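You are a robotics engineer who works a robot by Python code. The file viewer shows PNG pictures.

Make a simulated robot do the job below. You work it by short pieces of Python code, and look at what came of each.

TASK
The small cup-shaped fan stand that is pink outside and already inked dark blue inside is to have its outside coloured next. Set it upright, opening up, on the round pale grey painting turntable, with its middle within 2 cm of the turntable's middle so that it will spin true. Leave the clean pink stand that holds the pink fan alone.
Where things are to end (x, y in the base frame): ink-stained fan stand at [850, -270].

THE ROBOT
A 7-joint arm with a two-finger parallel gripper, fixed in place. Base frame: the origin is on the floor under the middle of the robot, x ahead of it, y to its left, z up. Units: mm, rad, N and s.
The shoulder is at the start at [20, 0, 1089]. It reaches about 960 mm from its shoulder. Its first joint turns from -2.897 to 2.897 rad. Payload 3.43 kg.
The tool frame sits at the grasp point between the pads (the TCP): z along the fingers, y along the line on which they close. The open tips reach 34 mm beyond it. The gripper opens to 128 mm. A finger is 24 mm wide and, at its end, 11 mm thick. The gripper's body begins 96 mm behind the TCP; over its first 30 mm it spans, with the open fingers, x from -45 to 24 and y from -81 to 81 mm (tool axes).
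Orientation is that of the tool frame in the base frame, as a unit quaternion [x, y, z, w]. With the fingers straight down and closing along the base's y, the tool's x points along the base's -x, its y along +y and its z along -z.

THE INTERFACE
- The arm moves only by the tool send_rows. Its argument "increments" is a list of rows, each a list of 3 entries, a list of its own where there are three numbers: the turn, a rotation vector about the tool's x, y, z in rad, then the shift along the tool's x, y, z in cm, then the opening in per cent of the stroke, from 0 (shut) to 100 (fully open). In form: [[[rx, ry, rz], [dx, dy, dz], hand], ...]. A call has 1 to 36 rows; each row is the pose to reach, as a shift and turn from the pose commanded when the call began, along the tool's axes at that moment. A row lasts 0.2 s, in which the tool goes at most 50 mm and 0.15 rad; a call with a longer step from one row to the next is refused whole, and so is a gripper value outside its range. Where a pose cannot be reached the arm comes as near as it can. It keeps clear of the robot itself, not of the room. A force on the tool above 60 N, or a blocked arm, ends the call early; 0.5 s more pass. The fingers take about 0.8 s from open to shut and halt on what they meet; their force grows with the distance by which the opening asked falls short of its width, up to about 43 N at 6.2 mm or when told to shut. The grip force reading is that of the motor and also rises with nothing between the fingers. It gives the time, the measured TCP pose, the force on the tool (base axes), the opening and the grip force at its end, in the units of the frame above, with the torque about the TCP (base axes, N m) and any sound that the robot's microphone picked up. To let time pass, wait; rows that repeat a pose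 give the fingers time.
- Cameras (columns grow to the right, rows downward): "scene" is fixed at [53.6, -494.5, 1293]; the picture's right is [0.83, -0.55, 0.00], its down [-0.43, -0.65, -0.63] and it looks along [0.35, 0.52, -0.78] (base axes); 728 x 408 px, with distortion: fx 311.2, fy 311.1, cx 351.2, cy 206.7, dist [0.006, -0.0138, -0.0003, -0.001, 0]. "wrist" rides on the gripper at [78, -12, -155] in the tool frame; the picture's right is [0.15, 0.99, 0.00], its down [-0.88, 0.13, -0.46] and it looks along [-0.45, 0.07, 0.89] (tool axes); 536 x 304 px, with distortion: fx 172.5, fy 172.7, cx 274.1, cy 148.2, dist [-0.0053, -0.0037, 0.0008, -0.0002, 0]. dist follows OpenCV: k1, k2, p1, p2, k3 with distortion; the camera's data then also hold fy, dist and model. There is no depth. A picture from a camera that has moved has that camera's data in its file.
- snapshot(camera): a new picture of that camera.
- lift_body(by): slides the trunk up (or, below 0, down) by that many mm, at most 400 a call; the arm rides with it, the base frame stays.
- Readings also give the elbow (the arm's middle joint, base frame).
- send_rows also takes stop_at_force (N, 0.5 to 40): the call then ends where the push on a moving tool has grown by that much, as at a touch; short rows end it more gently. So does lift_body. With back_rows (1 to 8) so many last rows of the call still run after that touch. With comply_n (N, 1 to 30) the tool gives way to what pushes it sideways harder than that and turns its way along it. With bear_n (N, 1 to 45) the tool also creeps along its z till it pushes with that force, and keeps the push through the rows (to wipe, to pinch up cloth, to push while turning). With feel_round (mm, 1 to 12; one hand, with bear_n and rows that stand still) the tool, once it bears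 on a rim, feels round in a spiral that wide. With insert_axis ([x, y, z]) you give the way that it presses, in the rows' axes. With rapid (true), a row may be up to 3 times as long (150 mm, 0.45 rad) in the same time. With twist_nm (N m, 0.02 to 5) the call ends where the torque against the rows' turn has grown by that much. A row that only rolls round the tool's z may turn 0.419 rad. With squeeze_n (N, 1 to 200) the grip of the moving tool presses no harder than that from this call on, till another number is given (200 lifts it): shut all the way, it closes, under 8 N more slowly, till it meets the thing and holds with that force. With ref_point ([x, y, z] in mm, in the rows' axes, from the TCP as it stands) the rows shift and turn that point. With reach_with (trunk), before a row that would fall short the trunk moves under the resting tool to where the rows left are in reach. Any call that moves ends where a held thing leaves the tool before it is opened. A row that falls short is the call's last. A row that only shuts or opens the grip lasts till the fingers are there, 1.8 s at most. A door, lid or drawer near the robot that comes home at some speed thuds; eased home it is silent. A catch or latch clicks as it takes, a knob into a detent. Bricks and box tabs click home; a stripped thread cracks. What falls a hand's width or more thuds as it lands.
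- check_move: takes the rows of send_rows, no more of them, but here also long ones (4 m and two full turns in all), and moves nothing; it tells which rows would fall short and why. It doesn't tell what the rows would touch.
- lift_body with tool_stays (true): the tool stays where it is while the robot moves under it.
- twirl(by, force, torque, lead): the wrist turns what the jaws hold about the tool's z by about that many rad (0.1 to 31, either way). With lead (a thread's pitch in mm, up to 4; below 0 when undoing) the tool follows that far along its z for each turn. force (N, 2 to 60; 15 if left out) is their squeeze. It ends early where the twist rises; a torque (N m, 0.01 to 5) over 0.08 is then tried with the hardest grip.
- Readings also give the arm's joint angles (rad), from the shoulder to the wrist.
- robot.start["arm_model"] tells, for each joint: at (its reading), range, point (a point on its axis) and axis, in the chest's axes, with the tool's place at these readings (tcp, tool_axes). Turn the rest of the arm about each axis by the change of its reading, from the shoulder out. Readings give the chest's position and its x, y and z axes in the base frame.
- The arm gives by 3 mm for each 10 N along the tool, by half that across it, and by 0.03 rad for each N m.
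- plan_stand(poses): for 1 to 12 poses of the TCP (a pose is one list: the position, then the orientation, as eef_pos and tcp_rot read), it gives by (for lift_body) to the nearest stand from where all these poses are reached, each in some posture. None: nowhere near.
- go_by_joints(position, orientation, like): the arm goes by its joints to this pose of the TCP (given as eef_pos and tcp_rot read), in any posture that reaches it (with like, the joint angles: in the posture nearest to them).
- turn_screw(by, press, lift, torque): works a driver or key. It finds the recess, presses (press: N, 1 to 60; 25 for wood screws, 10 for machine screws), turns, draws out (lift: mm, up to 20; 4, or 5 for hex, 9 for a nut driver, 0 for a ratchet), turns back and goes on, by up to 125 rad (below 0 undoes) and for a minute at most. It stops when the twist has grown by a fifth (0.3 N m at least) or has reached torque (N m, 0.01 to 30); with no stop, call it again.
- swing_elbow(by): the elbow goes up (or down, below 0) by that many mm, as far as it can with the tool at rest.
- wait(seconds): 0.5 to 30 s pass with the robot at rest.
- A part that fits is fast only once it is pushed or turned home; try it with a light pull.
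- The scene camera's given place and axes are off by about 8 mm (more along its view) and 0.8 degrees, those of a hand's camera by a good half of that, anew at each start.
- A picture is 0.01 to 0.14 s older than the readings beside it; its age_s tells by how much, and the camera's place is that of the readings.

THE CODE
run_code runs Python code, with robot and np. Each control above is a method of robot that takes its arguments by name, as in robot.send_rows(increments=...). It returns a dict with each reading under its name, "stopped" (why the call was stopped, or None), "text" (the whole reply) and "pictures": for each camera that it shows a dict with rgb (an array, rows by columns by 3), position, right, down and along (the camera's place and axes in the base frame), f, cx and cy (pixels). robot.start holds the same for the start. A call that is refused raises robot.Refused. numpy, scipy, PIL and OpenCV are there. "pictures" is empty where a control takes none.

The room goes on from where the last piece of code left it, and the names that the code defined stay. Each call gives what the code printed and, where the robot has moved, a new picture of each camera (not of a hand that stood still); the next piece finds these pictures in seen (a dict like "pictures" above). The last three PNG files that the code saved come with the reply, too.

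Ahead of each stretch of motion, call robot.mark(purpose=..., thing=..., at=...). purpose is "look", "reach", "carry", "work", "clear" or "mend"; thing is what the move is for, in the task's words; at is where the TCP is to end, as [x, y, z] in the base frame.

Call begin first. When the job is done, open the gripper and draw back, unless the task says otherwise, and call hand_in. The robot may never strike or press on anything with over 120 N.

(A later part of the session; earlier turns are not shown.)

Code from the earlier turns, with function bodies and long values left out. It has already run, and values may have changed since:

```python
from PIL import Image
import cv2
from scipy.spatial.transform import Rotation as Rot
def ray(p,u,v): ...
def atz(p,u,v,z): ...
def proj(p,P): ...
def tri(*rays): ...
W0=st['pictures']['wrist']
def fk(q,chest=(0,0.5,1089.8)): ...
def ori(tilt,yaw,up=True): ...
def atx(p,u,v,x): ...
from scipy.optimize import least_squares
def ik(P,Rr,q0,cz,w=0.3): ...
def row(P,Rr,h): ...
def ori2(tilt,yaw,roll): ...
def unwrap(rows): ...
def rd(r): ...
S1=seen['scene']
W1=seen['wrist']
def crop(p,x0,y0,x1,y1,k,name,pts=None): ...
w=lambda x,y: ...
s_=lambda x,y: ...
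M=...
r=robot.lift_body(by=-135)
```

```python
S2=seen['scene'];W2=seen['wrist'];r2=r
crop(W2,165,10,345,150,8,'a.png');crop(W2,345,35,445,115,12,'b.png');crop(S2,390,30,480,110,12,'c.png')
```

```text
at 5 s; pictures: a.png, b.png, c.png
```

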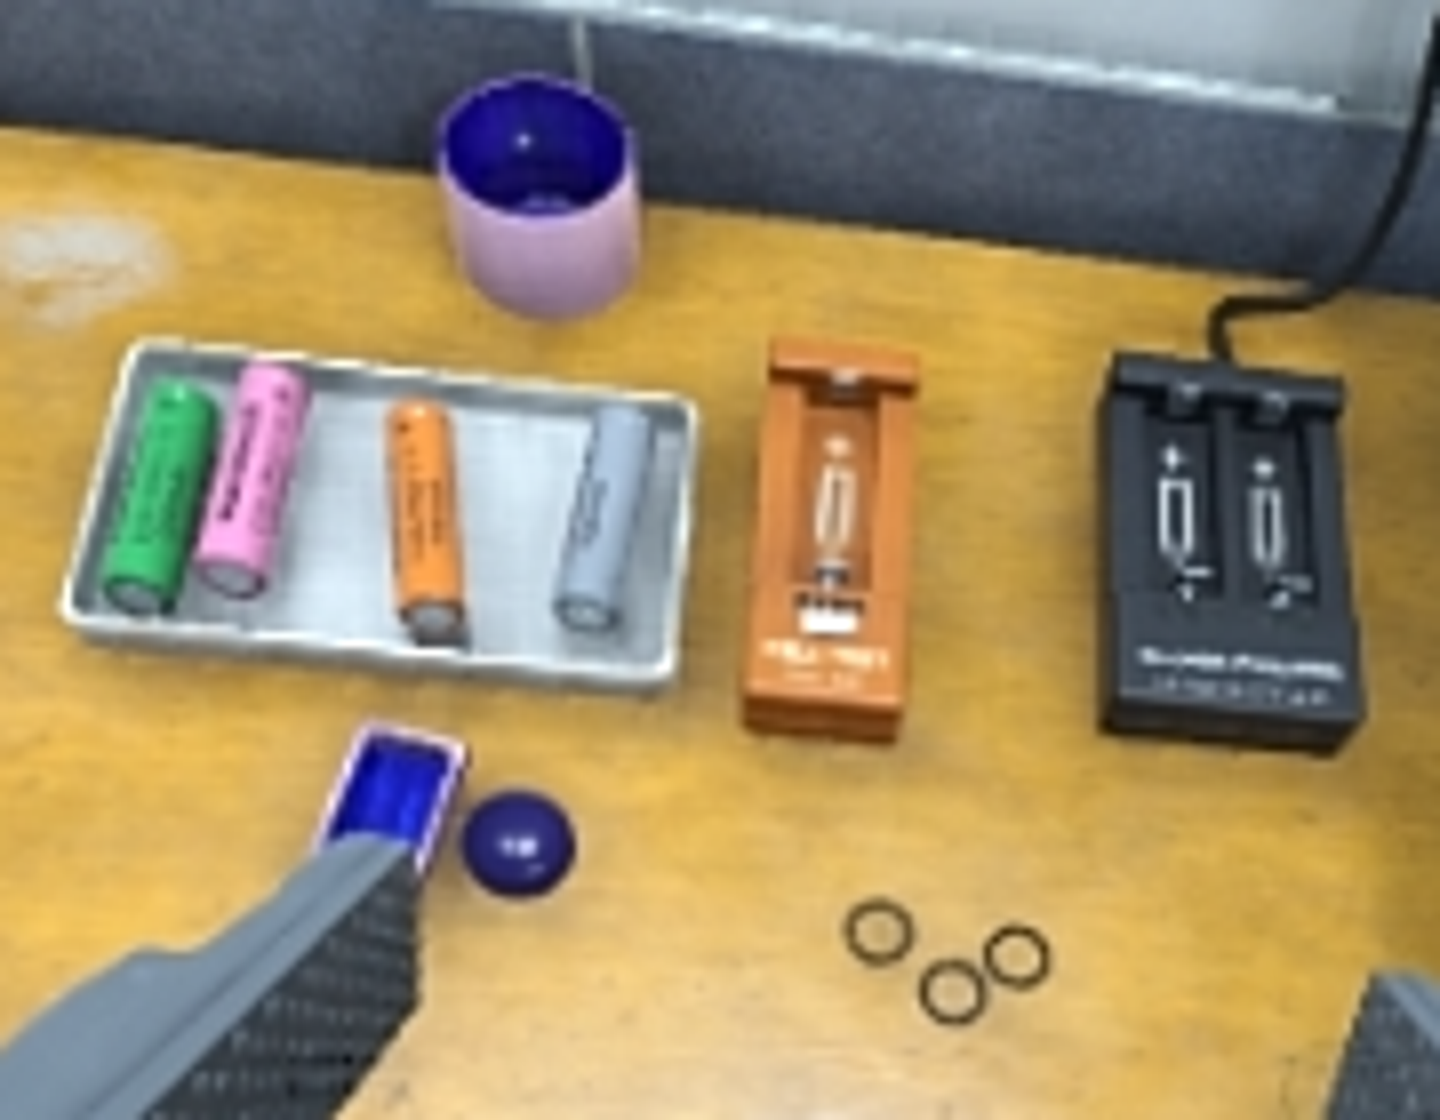

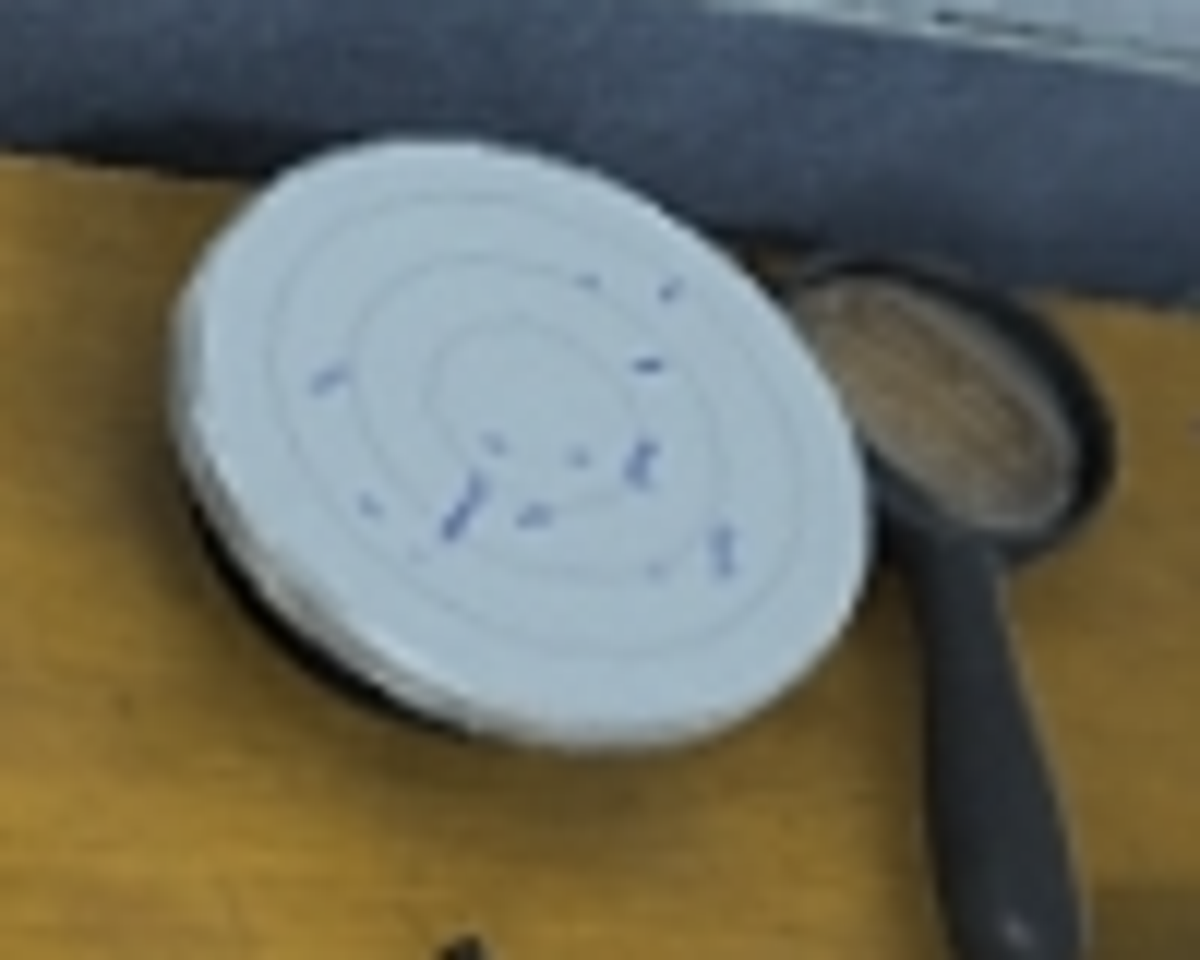

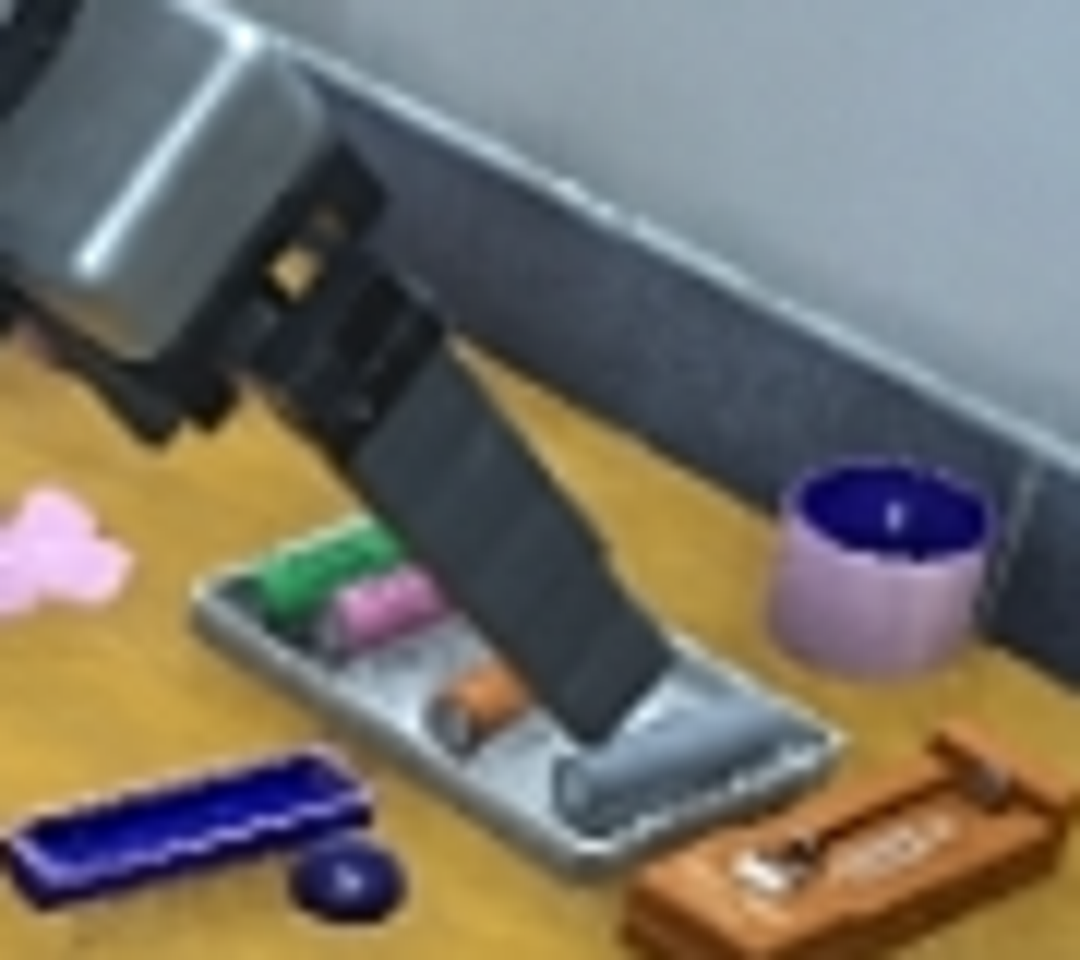

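```python
w2=lambda x,y:(165+x/8-.5,10+y/8-.5)
w2b=lambda x,y:(345+x/12-.5,35+y/12-.5)
s2=lambda x,y:(390+x/12-.5,30+y/12-.5)
obs={k:[('W1',a),('S',b)] for k,(a,b) in M.items() if k not in('plugcable',)}
add={'cuprim':w2(538,146),'ring1':w2(879,933),'ring2':w2(952,992),'ring3':w2(1016,957),'plusO':w2(838,444),'plusB1':w2(1174,457),'plusB2':w2(1264,467),'dome':w2(519,845),'traycorner':w2(693,400),'traycorner2':w2(135,347),'Ocorner':w2(897,745),'Bcorner':w2(1342,752),'Otop':w2(919,354),
'ink1':w2b(641,464),'ink2':w2b(722,551),'ink3':w2b(329,378),'ink4':w2b(670,292),'ttc':w2b(531,415)}
for k,v in add.items(): obs[k].append(('W2',v))
cams={'S':S1,'W1':W1,'W2':W2,'W0':W0}
def corr(p,d):
    Rm=np.array([p['right'],p['down'],p['along']]).T
    R2=Rm@Rot.from_rotvec(d[3:]).as_matrix()
    q=dict(p);q['position']=p['position']+Rm@d[:3];q['right'],q['down'],q['along']=R2.T
    return q
T2=(np.array(r2['eef_pos']),Rot.from_quat(r2['tcp_rot']))
tp=lambda T,v:T[0]+T[1].apply(v)
known=[('W2',T2,(1,-64,34),w(221,495)),('W2',T2,(-1,-64,34),w(228,637)),('W2',T2,(1,64,34),w(1062,610)),('W2',T2,(-1,64,34),w(1020,735)),('S',T2,(1,72,34),s2(675,662)),('S',T2,(-1,75,34),s2(595,748))]
def BA():
    keys=list(obs)
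    X0=np.array([tri(*[ray(cams[c],*uv) for c,uv in obs[k]])[0] for k in keys])
    def f(x):
        C={c:corr(p,x[:6] if c[0]=='S' else x[6:12]) for c,p in cams.items()}
        res=[x[:3]/[6,6,9],x[3:6]/.01,x[6:9]/[3,3,5],x[9:12]/.006,[(x[12]-11)/2]]
        for c,T,v,uv in known: res.append((proj(C[c],tp(T,[v[0]*x[12],v[1],v[2]]))[0]-uv)/.8)
        for i,k in enumerate(keys):
            for c,uv in obs[k]: res.append((proj(C[c],x[13+3*i:16+3*i])[0]-uv)/.35)
        return np.concatenate(res)
    s=least_squares(f,np.r_[np.zeros(12),11,X0.ravel()],loss='soft_l1',x_scale='jac')
    x=s.x;print('cost',s.cost,'n',len(s.fun),'S',x[:3],np.degrees(x[3:6]),'W',x[6:9],np.degrees(x[9:12]),x[12]);print('known res',s.fun[13:13+2*len(known)]*.8)
    sd=np.sqrt(np.diag(np.linalg.inv(s.jac.T@s.jac)))
    X={k:x[13+3*i:16+3*i] for i,k in enumerate(keys)}
    for i,k in enumerate(keys): print(k,X[k].round(1),sd[13+3*i:16+3*i].round(1))
    return x[:6],x[6:12],X
dS,dW,X=BA()
```

```text
cost 14.046631387862368 n 133 S [ 3.94 -0.55 -7.07] [0.02 0.16 0.49] W [-3.02 -2.45 14.96] [-0.52 -0.09  0.12] 11.277195289862398
known res [ 0.77  0.02 -0.05 -0.45 -0.26  0.04 -0.3   0.28 -0.44 -1.59  0.29  0.17]
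cuprim [907.1 108.8 783.6] [3.7 1.9 2.8]
ring1 [687.4  -3.1 749.5] [1.7 1.  2.2]
ring2 [672.2 -23.4 749.1] [1.6 0.9 2.2]
ring3 [683.7 -40.6 749.3] [1.7 1.  2.2]
ink1 [ 837.9 -289.   781.3] [2.8 2.2 2.1]
ink2 [ 819.2 -303.1  781.2] [2.7 2.2 2.1]
ink3 [ 848.6 -224.3  781.5] [2.7 2.  2.1]
ink4 [ 883.6 -304.2  781.6] [3.1 2.4 2.2]
ttc [ 848.2 -268.6  779.2] [2.8 2.2 2.1]
plusO [836.5  17.  759.1] [2.8 1.4 2.5]
plusB1 [846.5 -84.  759.9] [2.7 1.5 2.2]
plusB2 [ 847.7 -112.4  759. ] [2.7 1.6 2.2]
dome [702.7  93.2 752.1] [2.1 1.2 2.7]
traycorner [844.8  59.6 760.8] [2.9 1.5 2.6]
traycorner2 [843.1 215.9 759.4] [3.5 2.5 3.4]
Ocorner [744.1  -5.  750.9] [2.1 1.1 2.3]
Bcorner [ 754.8 -134.2  752.2] [2.2 1.4 2.1]
Otop [858.7  -4.4 773.2] [2.9 1.5 2.4]
at 5 s; pictures: none, as the robot has not moved
```

```python
W2c=corr(W2,dW);W1c=corr(W1,dW);Sc=corr(S1,dS)
print('rim L/R',atz(W2c,*w2(438,143),784),atz(W2c,*w2(638,152),784),'far/near',atz(W2c,*w2(532,72),784),atz(W2c,*w2(538,222),784),'bottom near',atz(W2c,*w2(548,320),749))
print('back edge',atz(W2c,*w2(300,160),749),atz(W2c,*w2(800,225),749))
print('wall joint',tri(ray(W2c,*w2(578,17)),ray(Sc,*s_(652,150)),ray(W1c,*w(400,88))))
print('cable',tri(ray(W1c,*w(997,35)),ray(Sc,*s_(1238,225))),tri(ray(W1c,*w(915,250)),ray(Sc,*s_(1090,520)),ray(W2c,*w2(1325,295))))
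def circ(c,rad,z,n=40):
    a=np.linspace(0,2*np.pi,n,endpoint=False);return np.c_[c[0]+rad*np.cos(a),c[1]+rad*np.sin(a),np.full(n,z)]
cyl=np.r_[circ((907,109),27,785),circ((907,109),27,749)]
crop(W2,205,10,260,60,14,'a.png',proj(W2c,cyl));crop(S1,440,58,490,98,14,'b.png',proj(Sc,cyl))
cur={'P':np.array(r2['eef_pos']),'R':Rot.from_quat(r2['tcp_rot'])}
for tl in (50,52,54,56):
  for yw in (0,-4):
    Rg=ori(tl,yw);G=np.array([897,109,784.]);z=Rg.apply([0,0,1])
    rows=[row(G-90*z,Rg,70),row(G,Rg,70),row([870,105,850],Rg,70),row([835,0,860],ori(tl,yw-7),70),row([838,-265,860],ori(tl,yw-25),70),row([838,-265,812],ori(tl,yw-25),70)]
    print(tl,yw,robot.check_move(increments=rows)['text'],ik(G,Rg,np.array([0,1.2,0.2,0.8,-.9,.3,-2.3]),955)[0])
```

```text
rim L/R [902.74 136.01 784.  ] [909.08  80.48 784.  ] far/near [934.8  113.68 784.  ] [878.27 105.15 784.  ] bottom near [880.26 106.79 749.  ]
back edge [931.51 188.83 749.  ] [930.78  33.36 749.  ]
wall joint (array([955.49, 102.05, 785.69]), [np.float64(1.0758408131653696), np.float64(0.39672647615229295), np.float64(0.8023990257005986)])
cable (array([ 938.19, -137.72,  865.66]), [np.float64(0.909852796928232), np.float64(0.9098527969284987)]) (array([ 928.43, -141.16,  753.32]), [np.float64(1.9269585027285963), np.float64(3.8686025831430264), np.float64(2.9860138880779066)])
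50 0 every row is in reach [-0.05  1.27  0.33  0.68 -0.86  0.43 -2.49]
50 -4 every row is in reach [-0.09  1.28  0.27  0.65 -0.86  0.47 -2.38]
52 0 every row is in reach [-0.06  1.24  0.27  0.74 -0.89  0.36 -2.39]
52 -4 every row is in reach [-0.11  1.25  0.2   0.71 -0.9   0.4  -2.29]
54 0 every row is in reach [-0.09  1.22  0.19  0.79 -0.93  0.28 -2.29]
54 -4 every row is in reach [-0.14  1.23  0.12  0.76 -0.93  0.33 -2.18]
56 0 every row is in reach [-0.13  1.21  0.07  0.83 -0.94  0.21 -2.18]
56 -4 every row is in reach [-0.18  1.22  0.01  0.81 -0.95  0.26 -2.07]
at 5 s; pictures: scene, wrist, a.png, b.png
```

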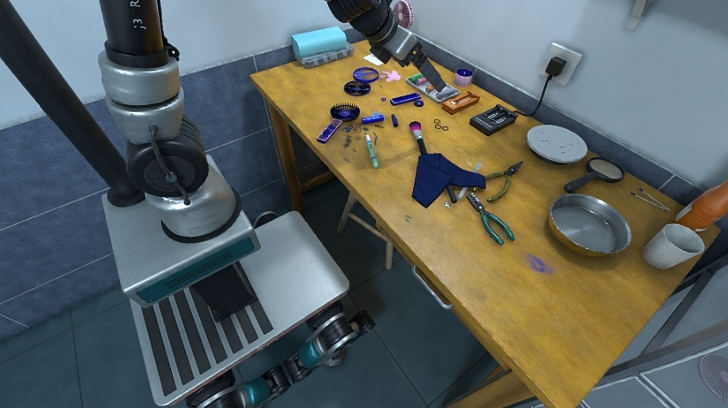

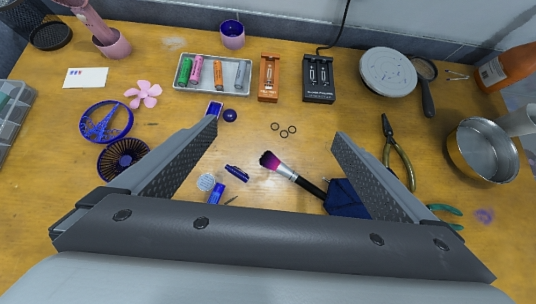

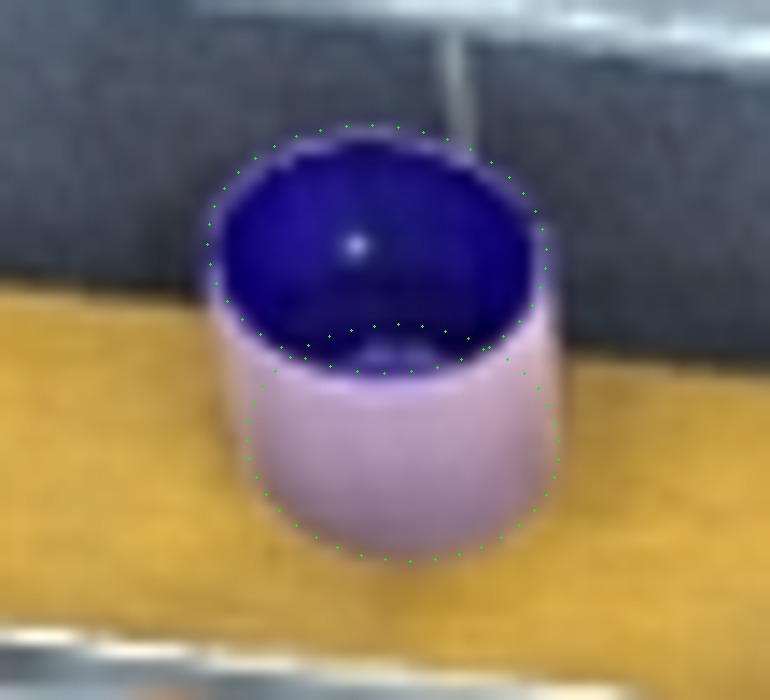

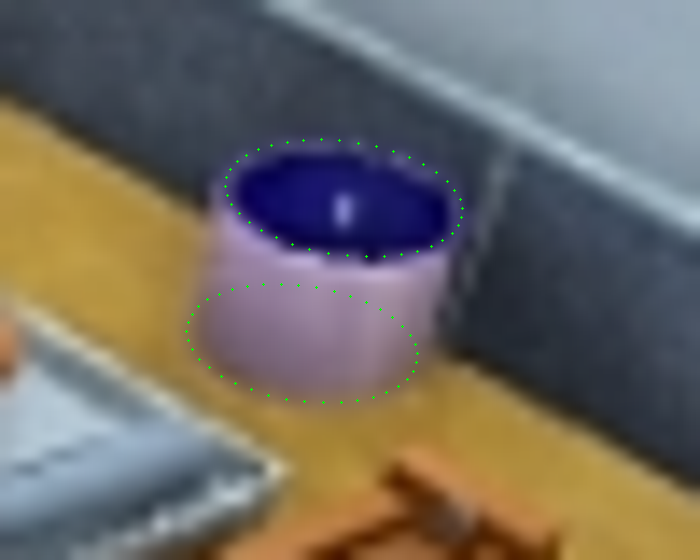

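```python
from scipy.spatial.transform import Slerp
def ease(s): return 0.5-0.5*np.cos(np.pi*s)
def bez(C,s):
    C=[np.array(c,float) for c in C]
    while len(C)>1: C=[a*(1-s)+b*s for a,b in zip(C[:-1],C[1:])]
    return C[0]
def path(C,R1,h0,h1,n):
    C=[cur['P']]+list(C);ss=np.linspace(0,1,400);pts=np.array([bez(C,s) for s in ss])
    L=np.r_[0,np.cumsum(np.linalg.norm(np.diff(pts,axis=0),axis=1))]
    sl=Slerp([0,1],Rot.concatenate([cur['R'],R1]));out=[]
    for i in range(1,n+1):
        e=ease(i/n);s=np.interp(e*L[-1],L,ss)
        out.append((bez(C,s),sl(min(e,1)),h0+(h1-h0)*e))
    return out
def send(ps,**kw):
    r=robot.send_rows(increments=[row(*p) for p in ps],**kw)
    if r['stopped']: cur['P']=np.array(r['eef_pos']);cur['R']=Rot.from_quat(r['tcp_rot'])
    else: cur['P']=np.array(ps[-1][0],float);cur['R']=ps[-1][1]
    rd(r);return r
Rg=ori(52,0);zg=Rg.apply([0,0,1]);G=np.array([896,109,785.]);Pre=G-85*zg
ps=path([[690,85,920],Pre-60*zg,Pre],Rg,100,70,12)
print(robot.check_move(increments=[row(*p) for p in ps])['text'],Pre)
robot.mark(purpose='reach',thing='ink-stained fan stand',at=list(G))
r3=send(ps)
```

```text
every row is in reach [829.02 109.   837.33]
stopped None
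t 8.1
eef_pos [827.9, 109.9, 835.8]
tcp_rot [0.899, 0.001, 0.437, 0.001]
ft_force [0.5, 0.2, 0.3]
moment [-0.01, 0.0, 0.0]
opening 89.4
finger_force 0.1
joint angles [-0.129, 0.909, 0.086, 1.23, -1.087, 0.206, -2.005]
elbow [323.9, 42.3, 1147.1]
trunk travel left (down, up) [-18.0, 306.0]
chest position [-0.2, 0.3, 955.0]
at 8 s; pictures: scene, wrist
```

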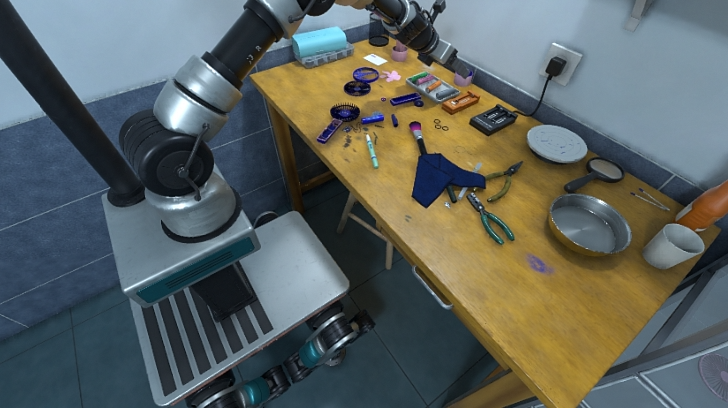

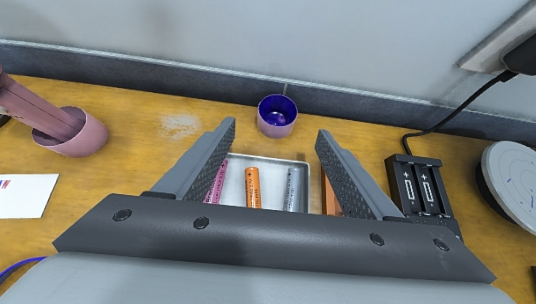

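```python
S3=seen['scene'];W3=seen['wrist'];W3c=corr(W3,dW)
T3=(np.array(r3['eef_pos']),Rot.from_quat(r3['tcp_rot']))
cyl=np.r_[circ((907,109),28,784),circ((907,109),28,749),[tp(T3,[a*11.3,b*44.7,34]) for a in(1,-1) for b in (1,-1)],[X['traycorner']]]
crop(W3,215,75,345,175,10,'a.png',proj(W3c,cyl));crop(W3,380,120,536,240,8,'b.png',proj(W3c,[X[k] for k in ('plusB1','plusB2','ink3','ttc','ink4')]))
crop(S3,420,35,500,100,12,'c.png',proj(Sc,[tp(T3,[a*11.3,54,34]) for a in(1,-1)]))
```

```text
at 8 s; pictures: a.png, b.png, c.png
```

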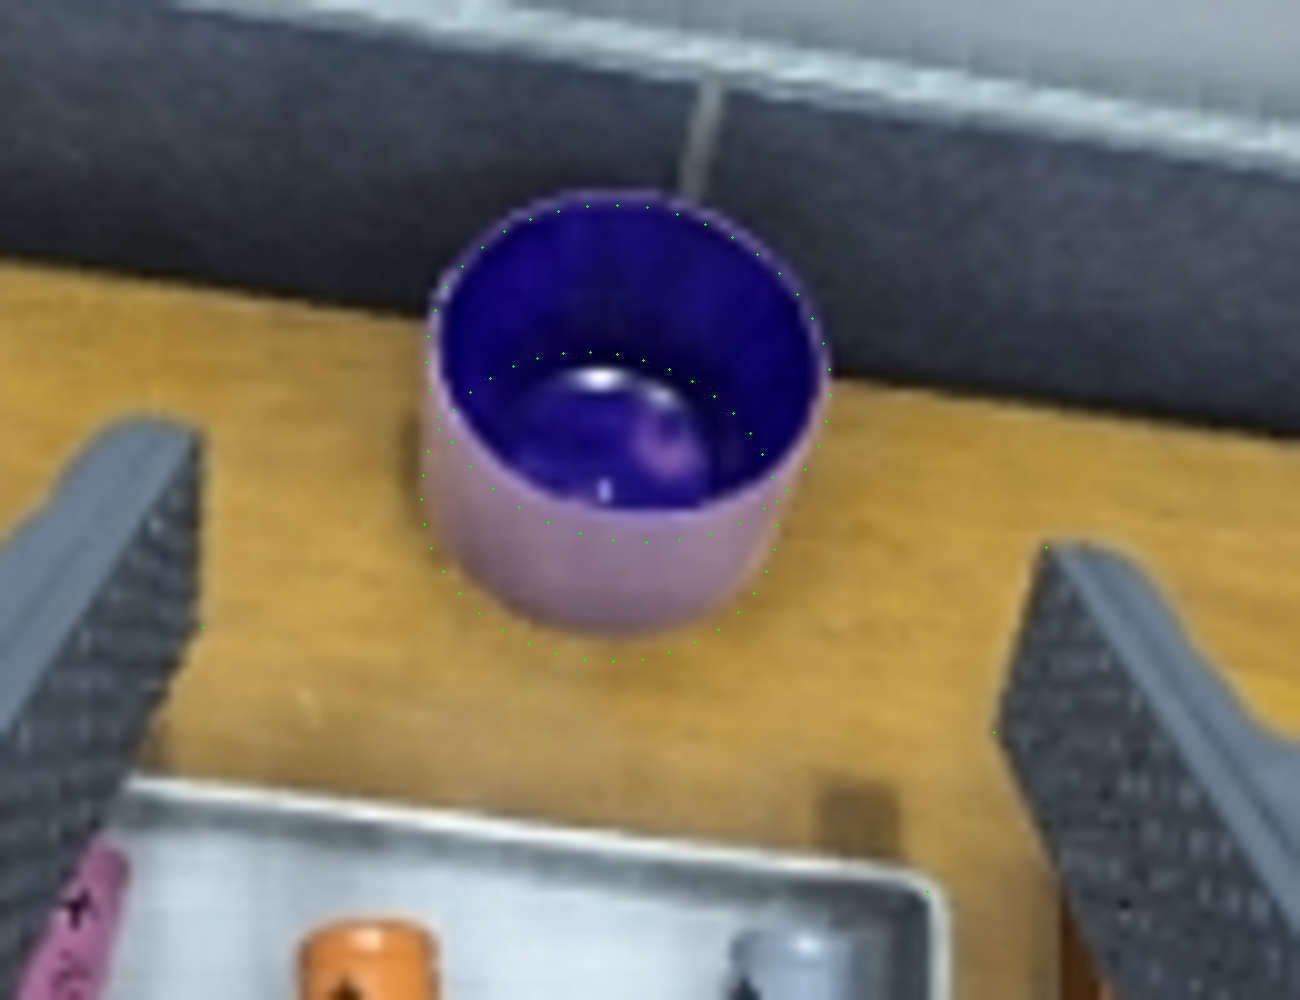

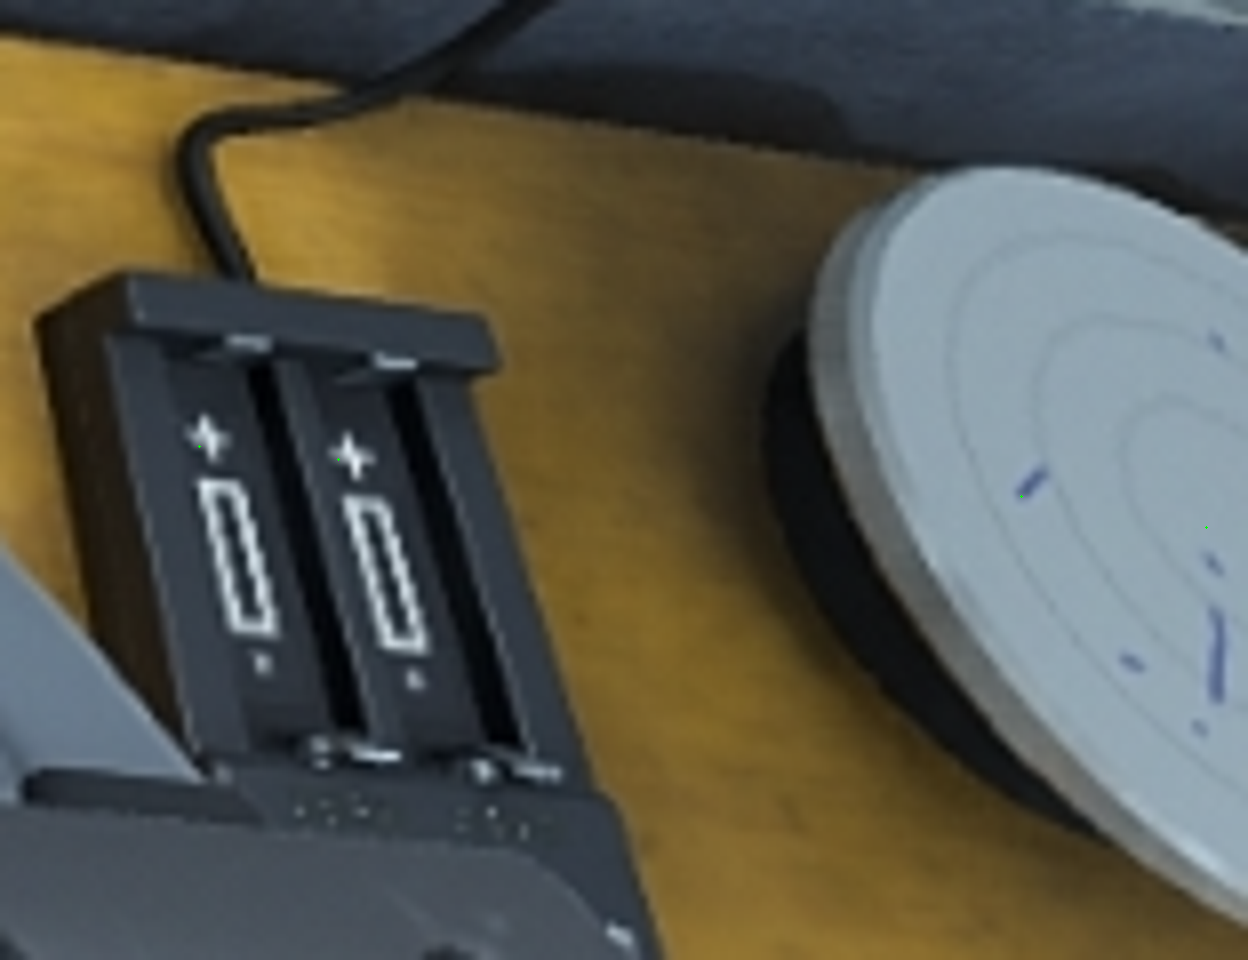

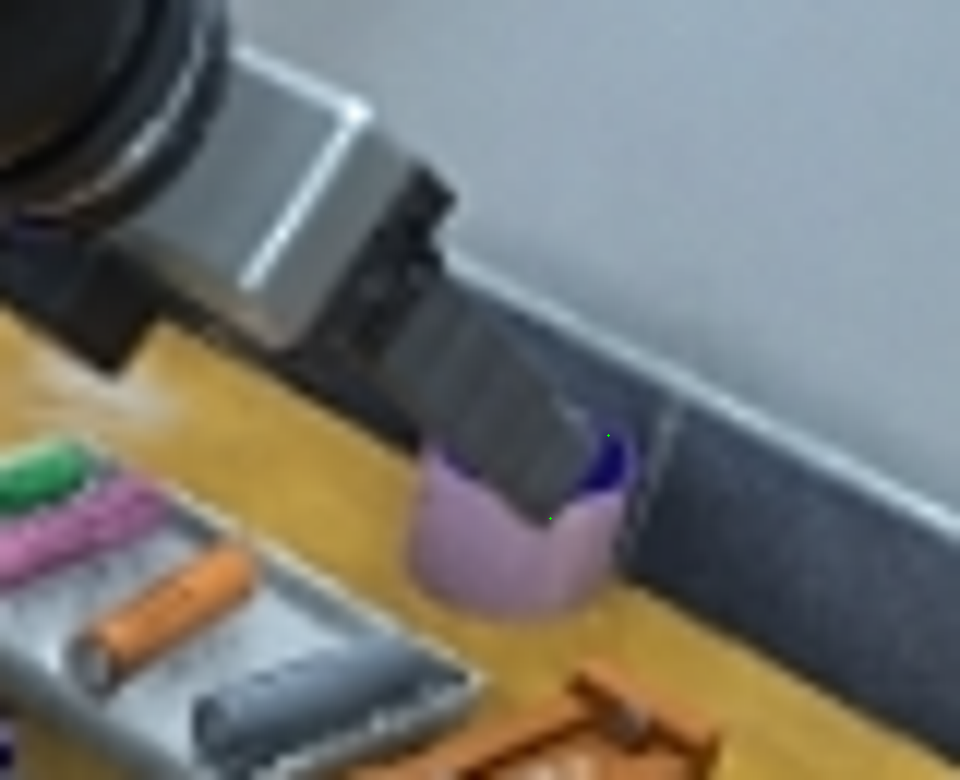

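```python
w3=lambda x,y:(215+x/10-.5,75+y/10-.5)
w3b=lambda x,y:(380+x/8-.5,120+y/8-.5)
cams['W3']=W3
for k,v in {'cuprim':w3(629,347),'traycorner':w3(929,886),'plusB1':w3b(208,437),'plusB2':w3b(351,455),'ink3':w3b(1032,483)}.items(): obs[k].append(('W3',v))
known+=[('W3',T3,(1,-44.7,34),w3(203,434)),('W3',T3,(-1,-44.7,34),w3(200,627)),('W3',T3,(1,44.7,34),w3(1043,547)),('W3',T3,(-1,44.7,34),w3(994,730)),('S',T3,(-1,55,34),(420+548/12-.5,35+524/12-.5))]
dS,dW,X=BA()
W3c=corr(W3,dW);zc=X['cuprim'][2]
print([atz(W3c,*w3(*p),zc) for p in ((427,345),(832,360),(620,188),(640,520))],atz(W3c,*w3(610,637),X['ring1'][2]-1))
```

```text
cost 18.277267437923104 n 153 S [ 1.22 -0.03 -6.52] [0.06 0.39 0.49] W [-2.9  -1.47 15.11] [-0.24 -0.07  0.27] 11.173659018022612
known res [ 0.51  0.19 -0.29 -0.41 -0.5  -0.07 -0.4   0.08 -0.63 -1.46  0.17  0.21  0.66 -0.15  0.14  0.04  0.13  0.03 -0.07  0.07 -0.07 -0.13]
cuprim [911.3 109.1 782.7] [1.7 0.6 2.1]
ring1 [688.7  -3.4 749.5] [1.4 0.8 2. ]
ring2 [673.4 -23.7 749. ] [1.2 0.8 1.9]
ring3 [684.9 -41.  749.3] [1.2 0.8 1.9]
ink1 [ 838.5 -289.9  782. ] [1.8 1.4 1.8]
ink2 [ 819.9 -303.9  781.8] [1.7 1.4 1.8]
ink3 [ 849.9 -225.3  782.3] [1.1 1.2 1.4]
ink4 [ 884.4 -305.3  782.5] [2.  1.5 1.9]
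ttc [ 848.8 -269.6  780. ] [1.9 1.4 1.8]
plusO [838.3  16.4 759.4] [1.9 0.9 2.1]
plusB1 [847.8 -84.8 760.8] [0.9 1.  1.4]
plusB2 [ 848.1 -113.2  760.5] [1.  1.  1.4]
dome [704.2  93.  752.1] [1.7 1.  2.4]
traycorner [845.9  59.2 761.4] [1.1 0.7 1.7]
traycorner2 [846.  216.2 759.1] [2.7 1.9 3. ]
Ocorner [745.4  -5.4 751. ] [1.5 0.9 2. ]
Bcorner [ 755.9 -134.8  752.5] [1.4 1.  1.8]
Otop [860.5  -5.1 773.7] [2.  0.9 2.1]
[array([906.91, 136.84, 782.7 ]), array([914.32,  80.35, 782.7 ]), array([939.6 , 112.81, 782.7 ]), array([883.73, 105.36, 782.7 ])] [884.01 105.27 748.51]
at 8 s; pictures: none, as the robot has not moved
```

```python
G=np.array([901,108.7,785.])
cur={'P':np.array(r3['eef_pos']),'R':Rot.from_quat(r3['tcp_rot'])} if False else cur
ps=path([G],Rg,70,70,7)
t=robot.check_move(increments=[row(*p) for p in ps])['text'];print(t)
assert 'every row' in t
robot.mark(purpose='reach',thing='ink-stained fan stand',at=list(G))
r4=send(ps)
if not r4['stopped'] and np.linalg.norm(r4['ft_force'])<3 and np.linalg.norm(np.array(r4['eef_pos'])-G)<4:
    r4=send([(G,Rg,0)],squeeze_n=16)
```

```text
every row is in reach
stopped None
t 10.7
eef_pos [901.0, 109.8, 784.2]
tcp_rot [0.899, 0.001, 0.437, 0.001]
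ft_force [0.0, 0.2, -0.1]
moment [0.01, 0.0, -0.02]
opening 89.4
finger_force 0.0
joint angles [-0.037, 1.271, 0.372, 0.696, -0.988, 0.398, -2.391]
elbow [372.1, 26.2, 1032.1]
trunk travel left (down, up) [-18.0, 306.0]
chest position [-0.2, 0.3, 954.9]
stopped None
t 13.9
eef_pos [900.6, 109.7, 784.4]
tcp_rot [0.899, 0.001, 0.437, 0.0]
ft_force [0.1, -1.0, 0.3]
moment [0.03, 0.03, 0.01]
opening 55.2
finger_force 13.1
joint angles [-0.037, 1.269, 0.37, 0.702, -0.988, 0.396, -2.388]
elbow [372.5, 24.5, 1030.0]
trunk travel left (down, up) [-18.0, 306.0]
chest position [-0.2, 0.3, 954.9]
at 14 s; pictures: scene, wrist
```

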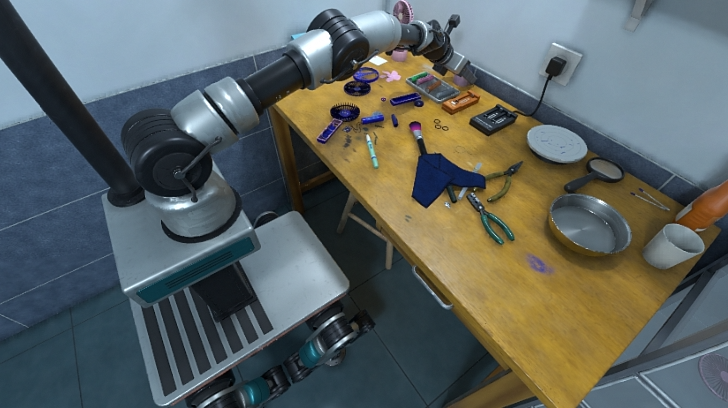

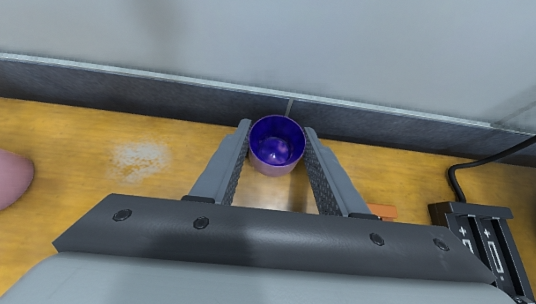

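```python
S4=seen['scene'];W4=seen['wrist'];W4c=corr(W4,dW);Sc=corr(S1,dS)
crop(W4,225,95,335,195,10,'a.png',proj(W4c,np.r_[circ((911,109.5),28,783),circ((911,109.5),28,749)]))
Rp=ori(52,-24)
off=np.array([911-900.6,0,0])
Pl=np.array([849.3,-269.8,784.4+33])-Rot.from_euler('z',-24,degrees=True).apply(off)
Ab=Pl+[0,0,14]
ps=path([G+[-5,0,90],[830,90,880],[820,-200,870],Ab+[0,0,60],Ab],Rp,0,0,20)
print(robot.check_move(increments=[row(*p) for p in ps]+[row(Pl-[0,0,6],Rp,0)])['text'])
print(np.array([p[0] for p in ps]).round())
```

```text
every row is in reach
[[ 901.  109.  788.]
 [ 900.  109.  796.]
 [ 897.  107.  809.]
 [ 892.  103.  827.]
 [ 882.   91.  843.]
 [ 871.   69.  855.]
 [ 862.   41.  863.]
 [ 854.   10.  868.]
 [ 847.  -24.  871.]
 [ 842.  -59.  873.]
 [ 838.  -95.  874.]
 [ 836. -129.  874.]
 [ 834. -162.  874.]
 [ 834. -193.  872.]
 [ 835. -220.  869.]
 [ 836. -242.  864.]
 [ 838. -258.  854.]
 [ 839. -264.  842.]
 [ 840. -266.  834.]
 [ 840. -266.  831.]]
at 14 s; pictures: scene, wrist, a.png
```

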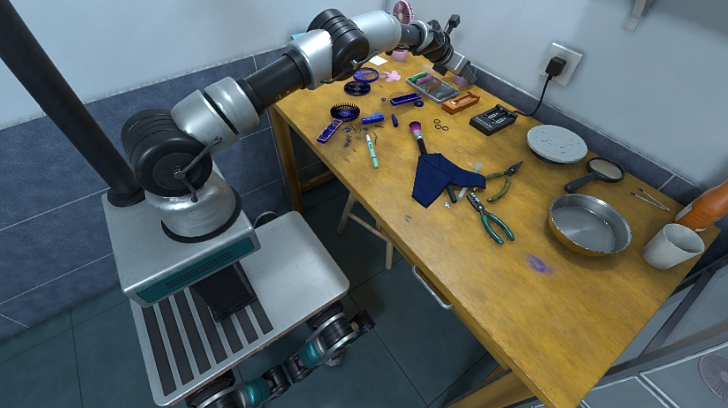

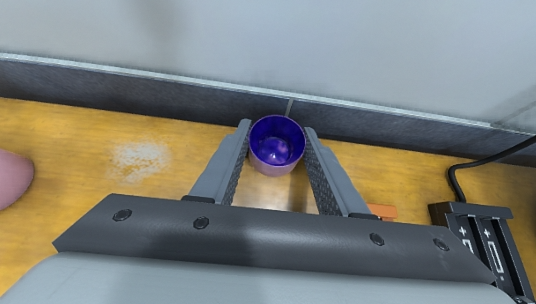

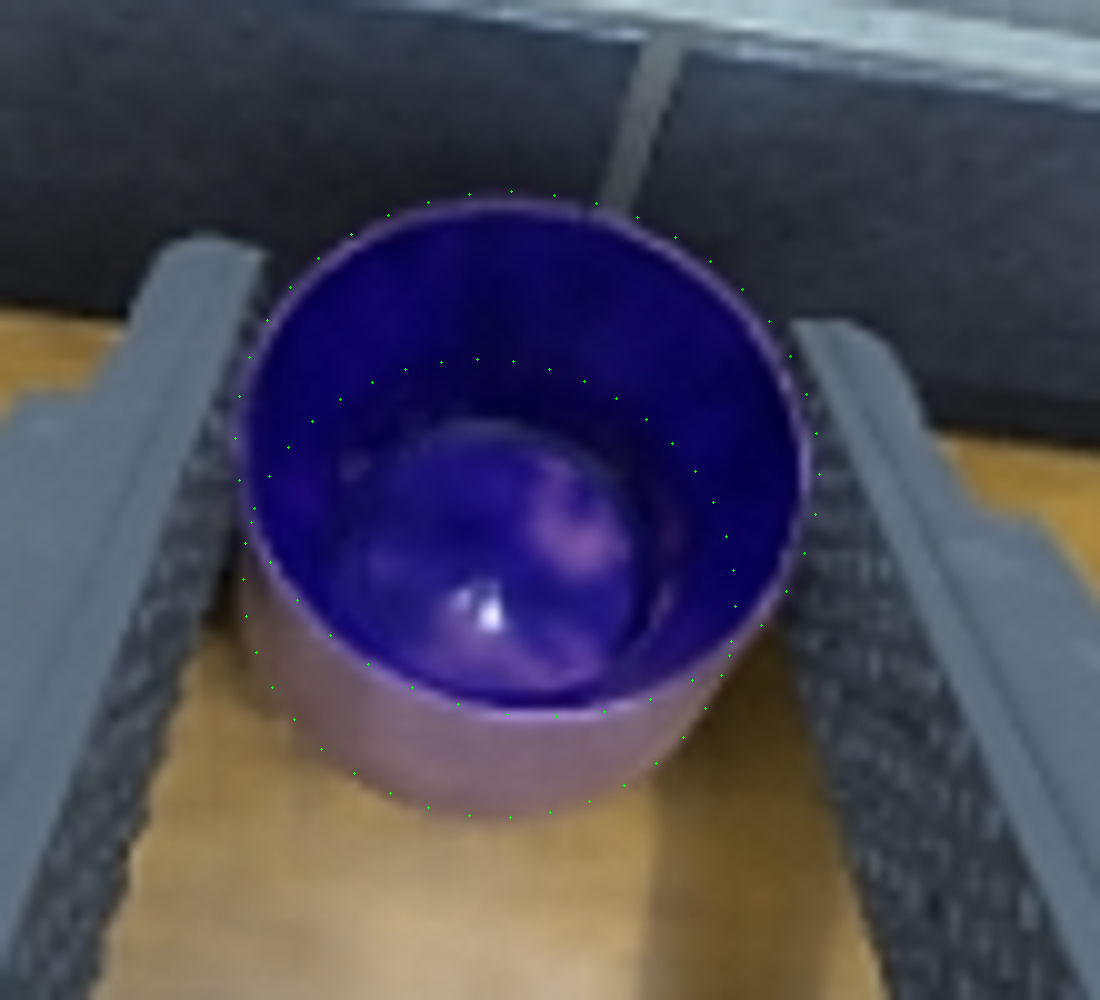

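```python
ps=path([G+[-5,0,80],[830,90,862],[820,-200,855],Ab+[0,0,40],Ab],Rp,0,0,20)
t=robot.check_move(increments=[row(*p) for p in ps]+[row(Pl-[0,0,6],Rp,0)])['text'];print(t);assert 'every row' in t
robot.mark(purpose='carry',thing='ink-stained fan stand',at=list(Pl))
r5=send(ps)
```

```text
every row is in reach
stopped None
t 18.4
eef_pos [840.9, -262.5, 830.3]
tcp_rot [0.879, -0.187, 0.429, 0.091]
ft_force [0.0, -0.2, -1.0]
moment [0.0, 0.01, -0.02]
opening 55.0
finger_force 13.0
joint angles [0.405, 1.086, 0.288, 0.927, -0.941, 0.337, -2.34]
elbow [331.3, -120.8, 1090.8]
trunk travel left (down, up) [-18.0, 306.0]
chest position [-0.2, 0.3, 955.0]
at 18 s; pictures: scene, wrist
```

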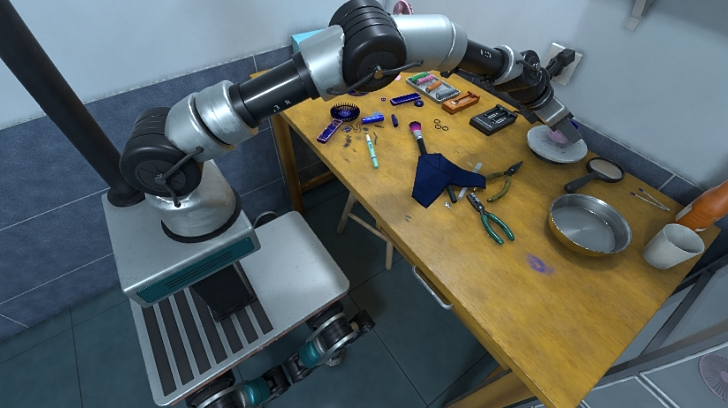

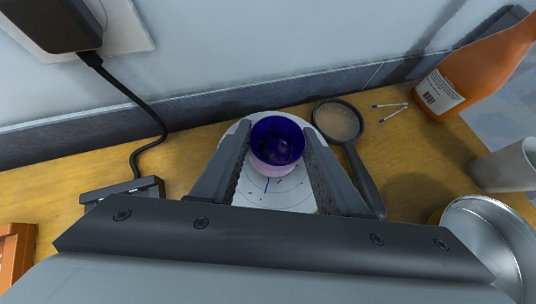

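```python
S5=seen['scene'];W5=seen['wrist'];W5c=corr(W5,dW)
T5=(np.array(r5['eef_pos']),Rot.from_quat(r5['tcp_rot']));T4=(np.array(r4['eef_pos']),Rot.from_quat(r4['tcp_rot']))
cb=T4[1].inv().apply(np.array([910.7,109.7,749])-T4[0]);print('cup bottom now',tp(T5,cb))
print('tcp from picture',W5['position']-T5[1].apply(T4[1].inv().apply(W4['position']-T4[0])))
c=(849.3,-269.8)
crop(W5,205,95,345,225,9,'a.png',proj(W5c,np.r_[circ(c,70,782,60),circ(c,54,782),circ(c,38,782)]))
crop(S1,515,115,600,175,12,'b.png',proj(Sc,np.r_[circ(c,70,782,60),circ(c,54,782),circ(c,38,782)]))
```

```text
cup bottom now [ 850.24 -266.63  794.93]
tcp from picture [ 842.06 -265.04  829.72]
at 18 s; pictures: a.png, b.png
```

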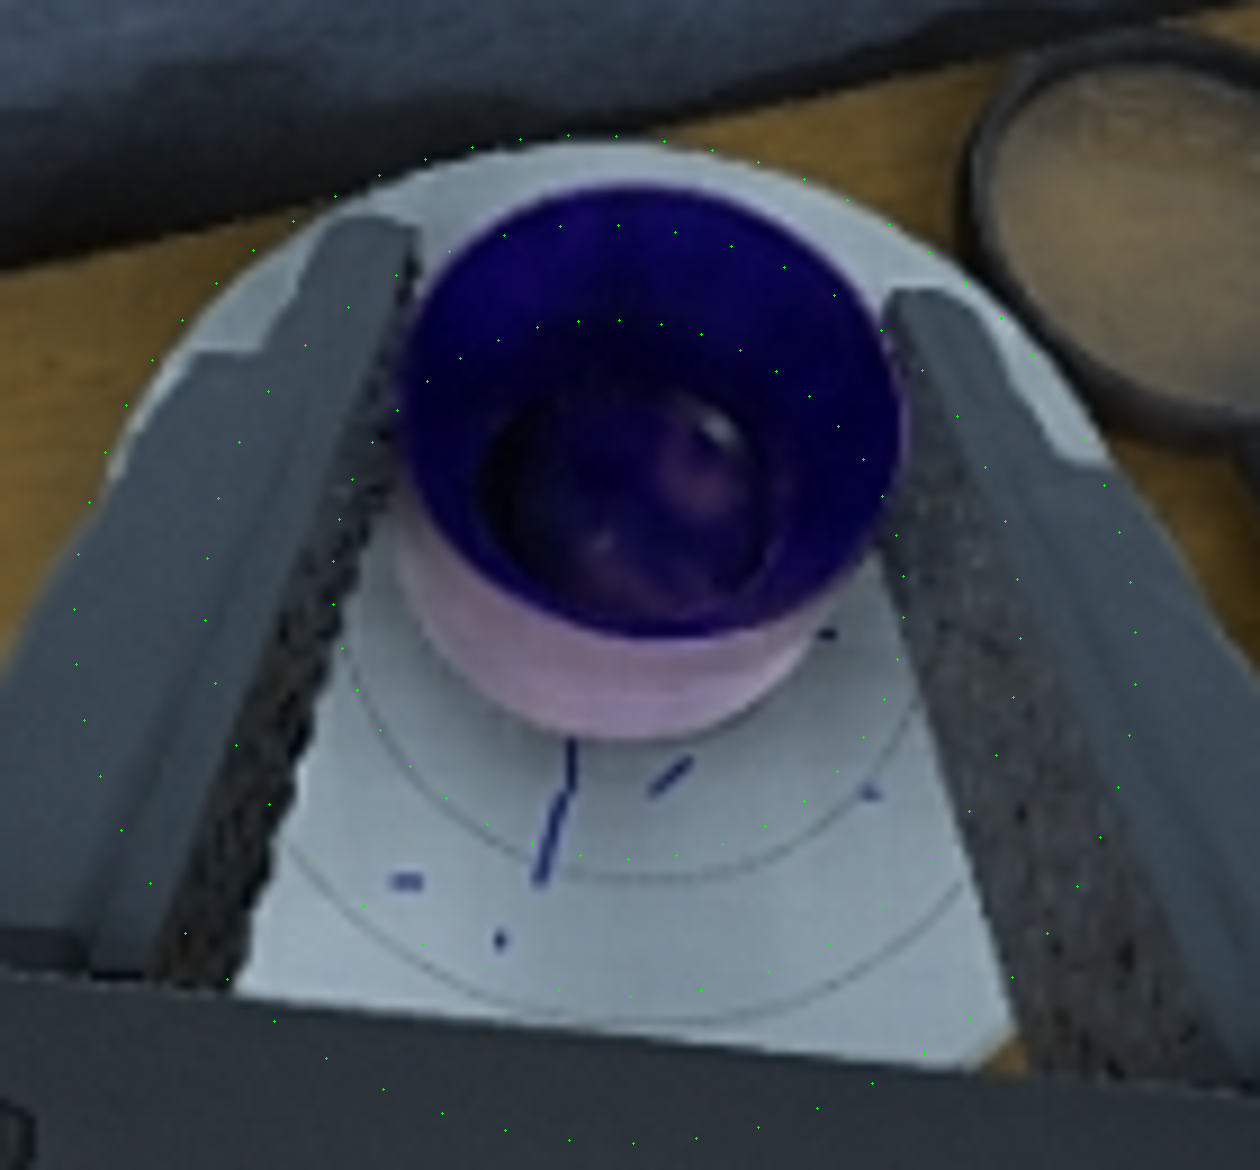

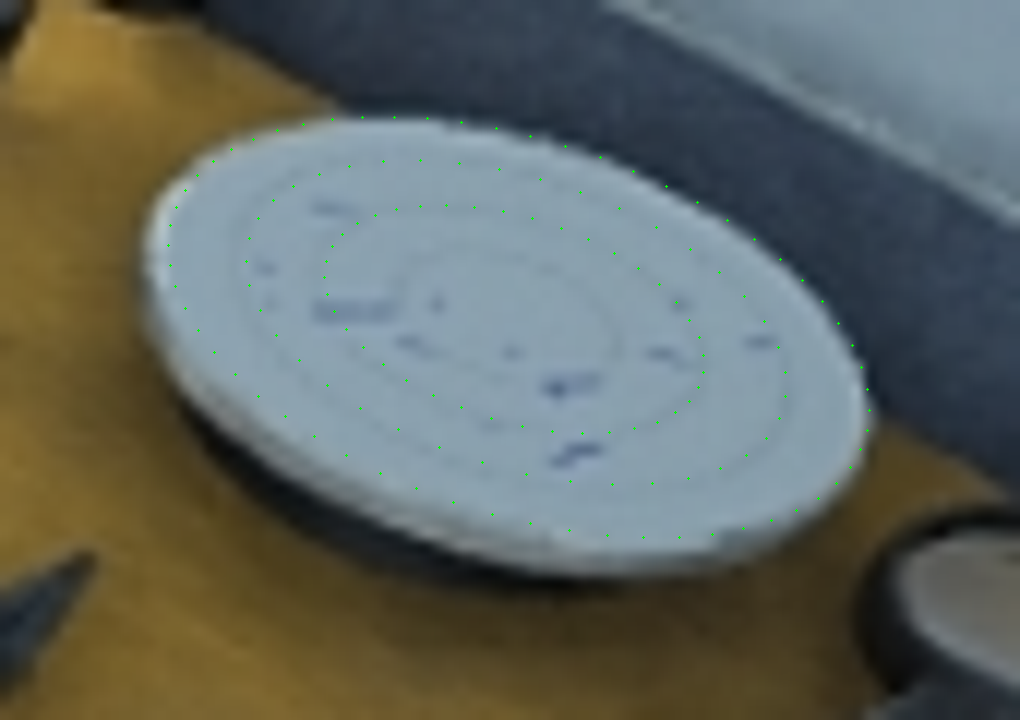

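```python
P0=cur['P'].copy()
ps=[(P0+[dx,0,-dz],Rp,0) for dx,dz in ((-1,3),(-2,6.5),(-2.5,9),(-2.5,11),(-2.5,12.3),(-2.5,13.5),(-2.5,14.7),(-2.5,15.9),(-2.5,17.1),(-2.5,18.3),(-2.5,19.5),(-2.5,20.7))]
robot.mark(purpose='carry',thing='ink-stained fan stand',at=list(Pl+[-2.5,0,0]))
r6=send(ps,stop_at_force=2.0);print(r6['text'])
```

```text
stopped stopped in row 7: the force on the tool changed by as much as was asked; the commanded pose now lies on the row's line, as far along as the tool got
t 20.2
eef_pos [838.8, -264.0, 817.8]
tcp_rot [0.879, -0.187, 0.429, 0.091]
ft_force [0.3, 1.3, -0.4]
moment [-0.02, 0.0, 0.03]
opening 55.0
finger_force 12.7
joint angles [0.394, 1.087, 0.255, 0.949, -0.953, 0.307, -2.304]
elbow [332.6, -120.5, 1090.6]
trunk travel left (down, up) [-18.0, 306.0]
chest position [-0.2, 0.3, 954.9]
t: 20.2
eef_pos: [838.8, -264.0, 817.8]
tcp_rot: [0.879, -0.187, 0.429, 0.091]
ft_force: [0.3, 1.3, -0.4]
moment: [-0.02, 0.0, 0.03]
opening: 55.0
finger_force: 12.7
joint angles: [0.394, 1.087, 0.255, 0.949, -0.953, 0.307, -2.304]
elbow: [332.6, -120.5, 1090.6]
joints allow a turn about the tool's z of: [6.283, -0.873]
trunk travel left (down, up): [-18.0, 306.0]
chest position: [-0.2, 0.3, 954.9]
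chest axes: [[1.0, 0.0, 0.0], [0.0, 1.0, 0.0], [0.0, 0.0, 1.0]]
stopped in row 7: the force on the tool changed by as much as was asked; the commanded pose now lies on the row's line, as far along as the tool got
at 20 s; pictures: scene, wrist
```

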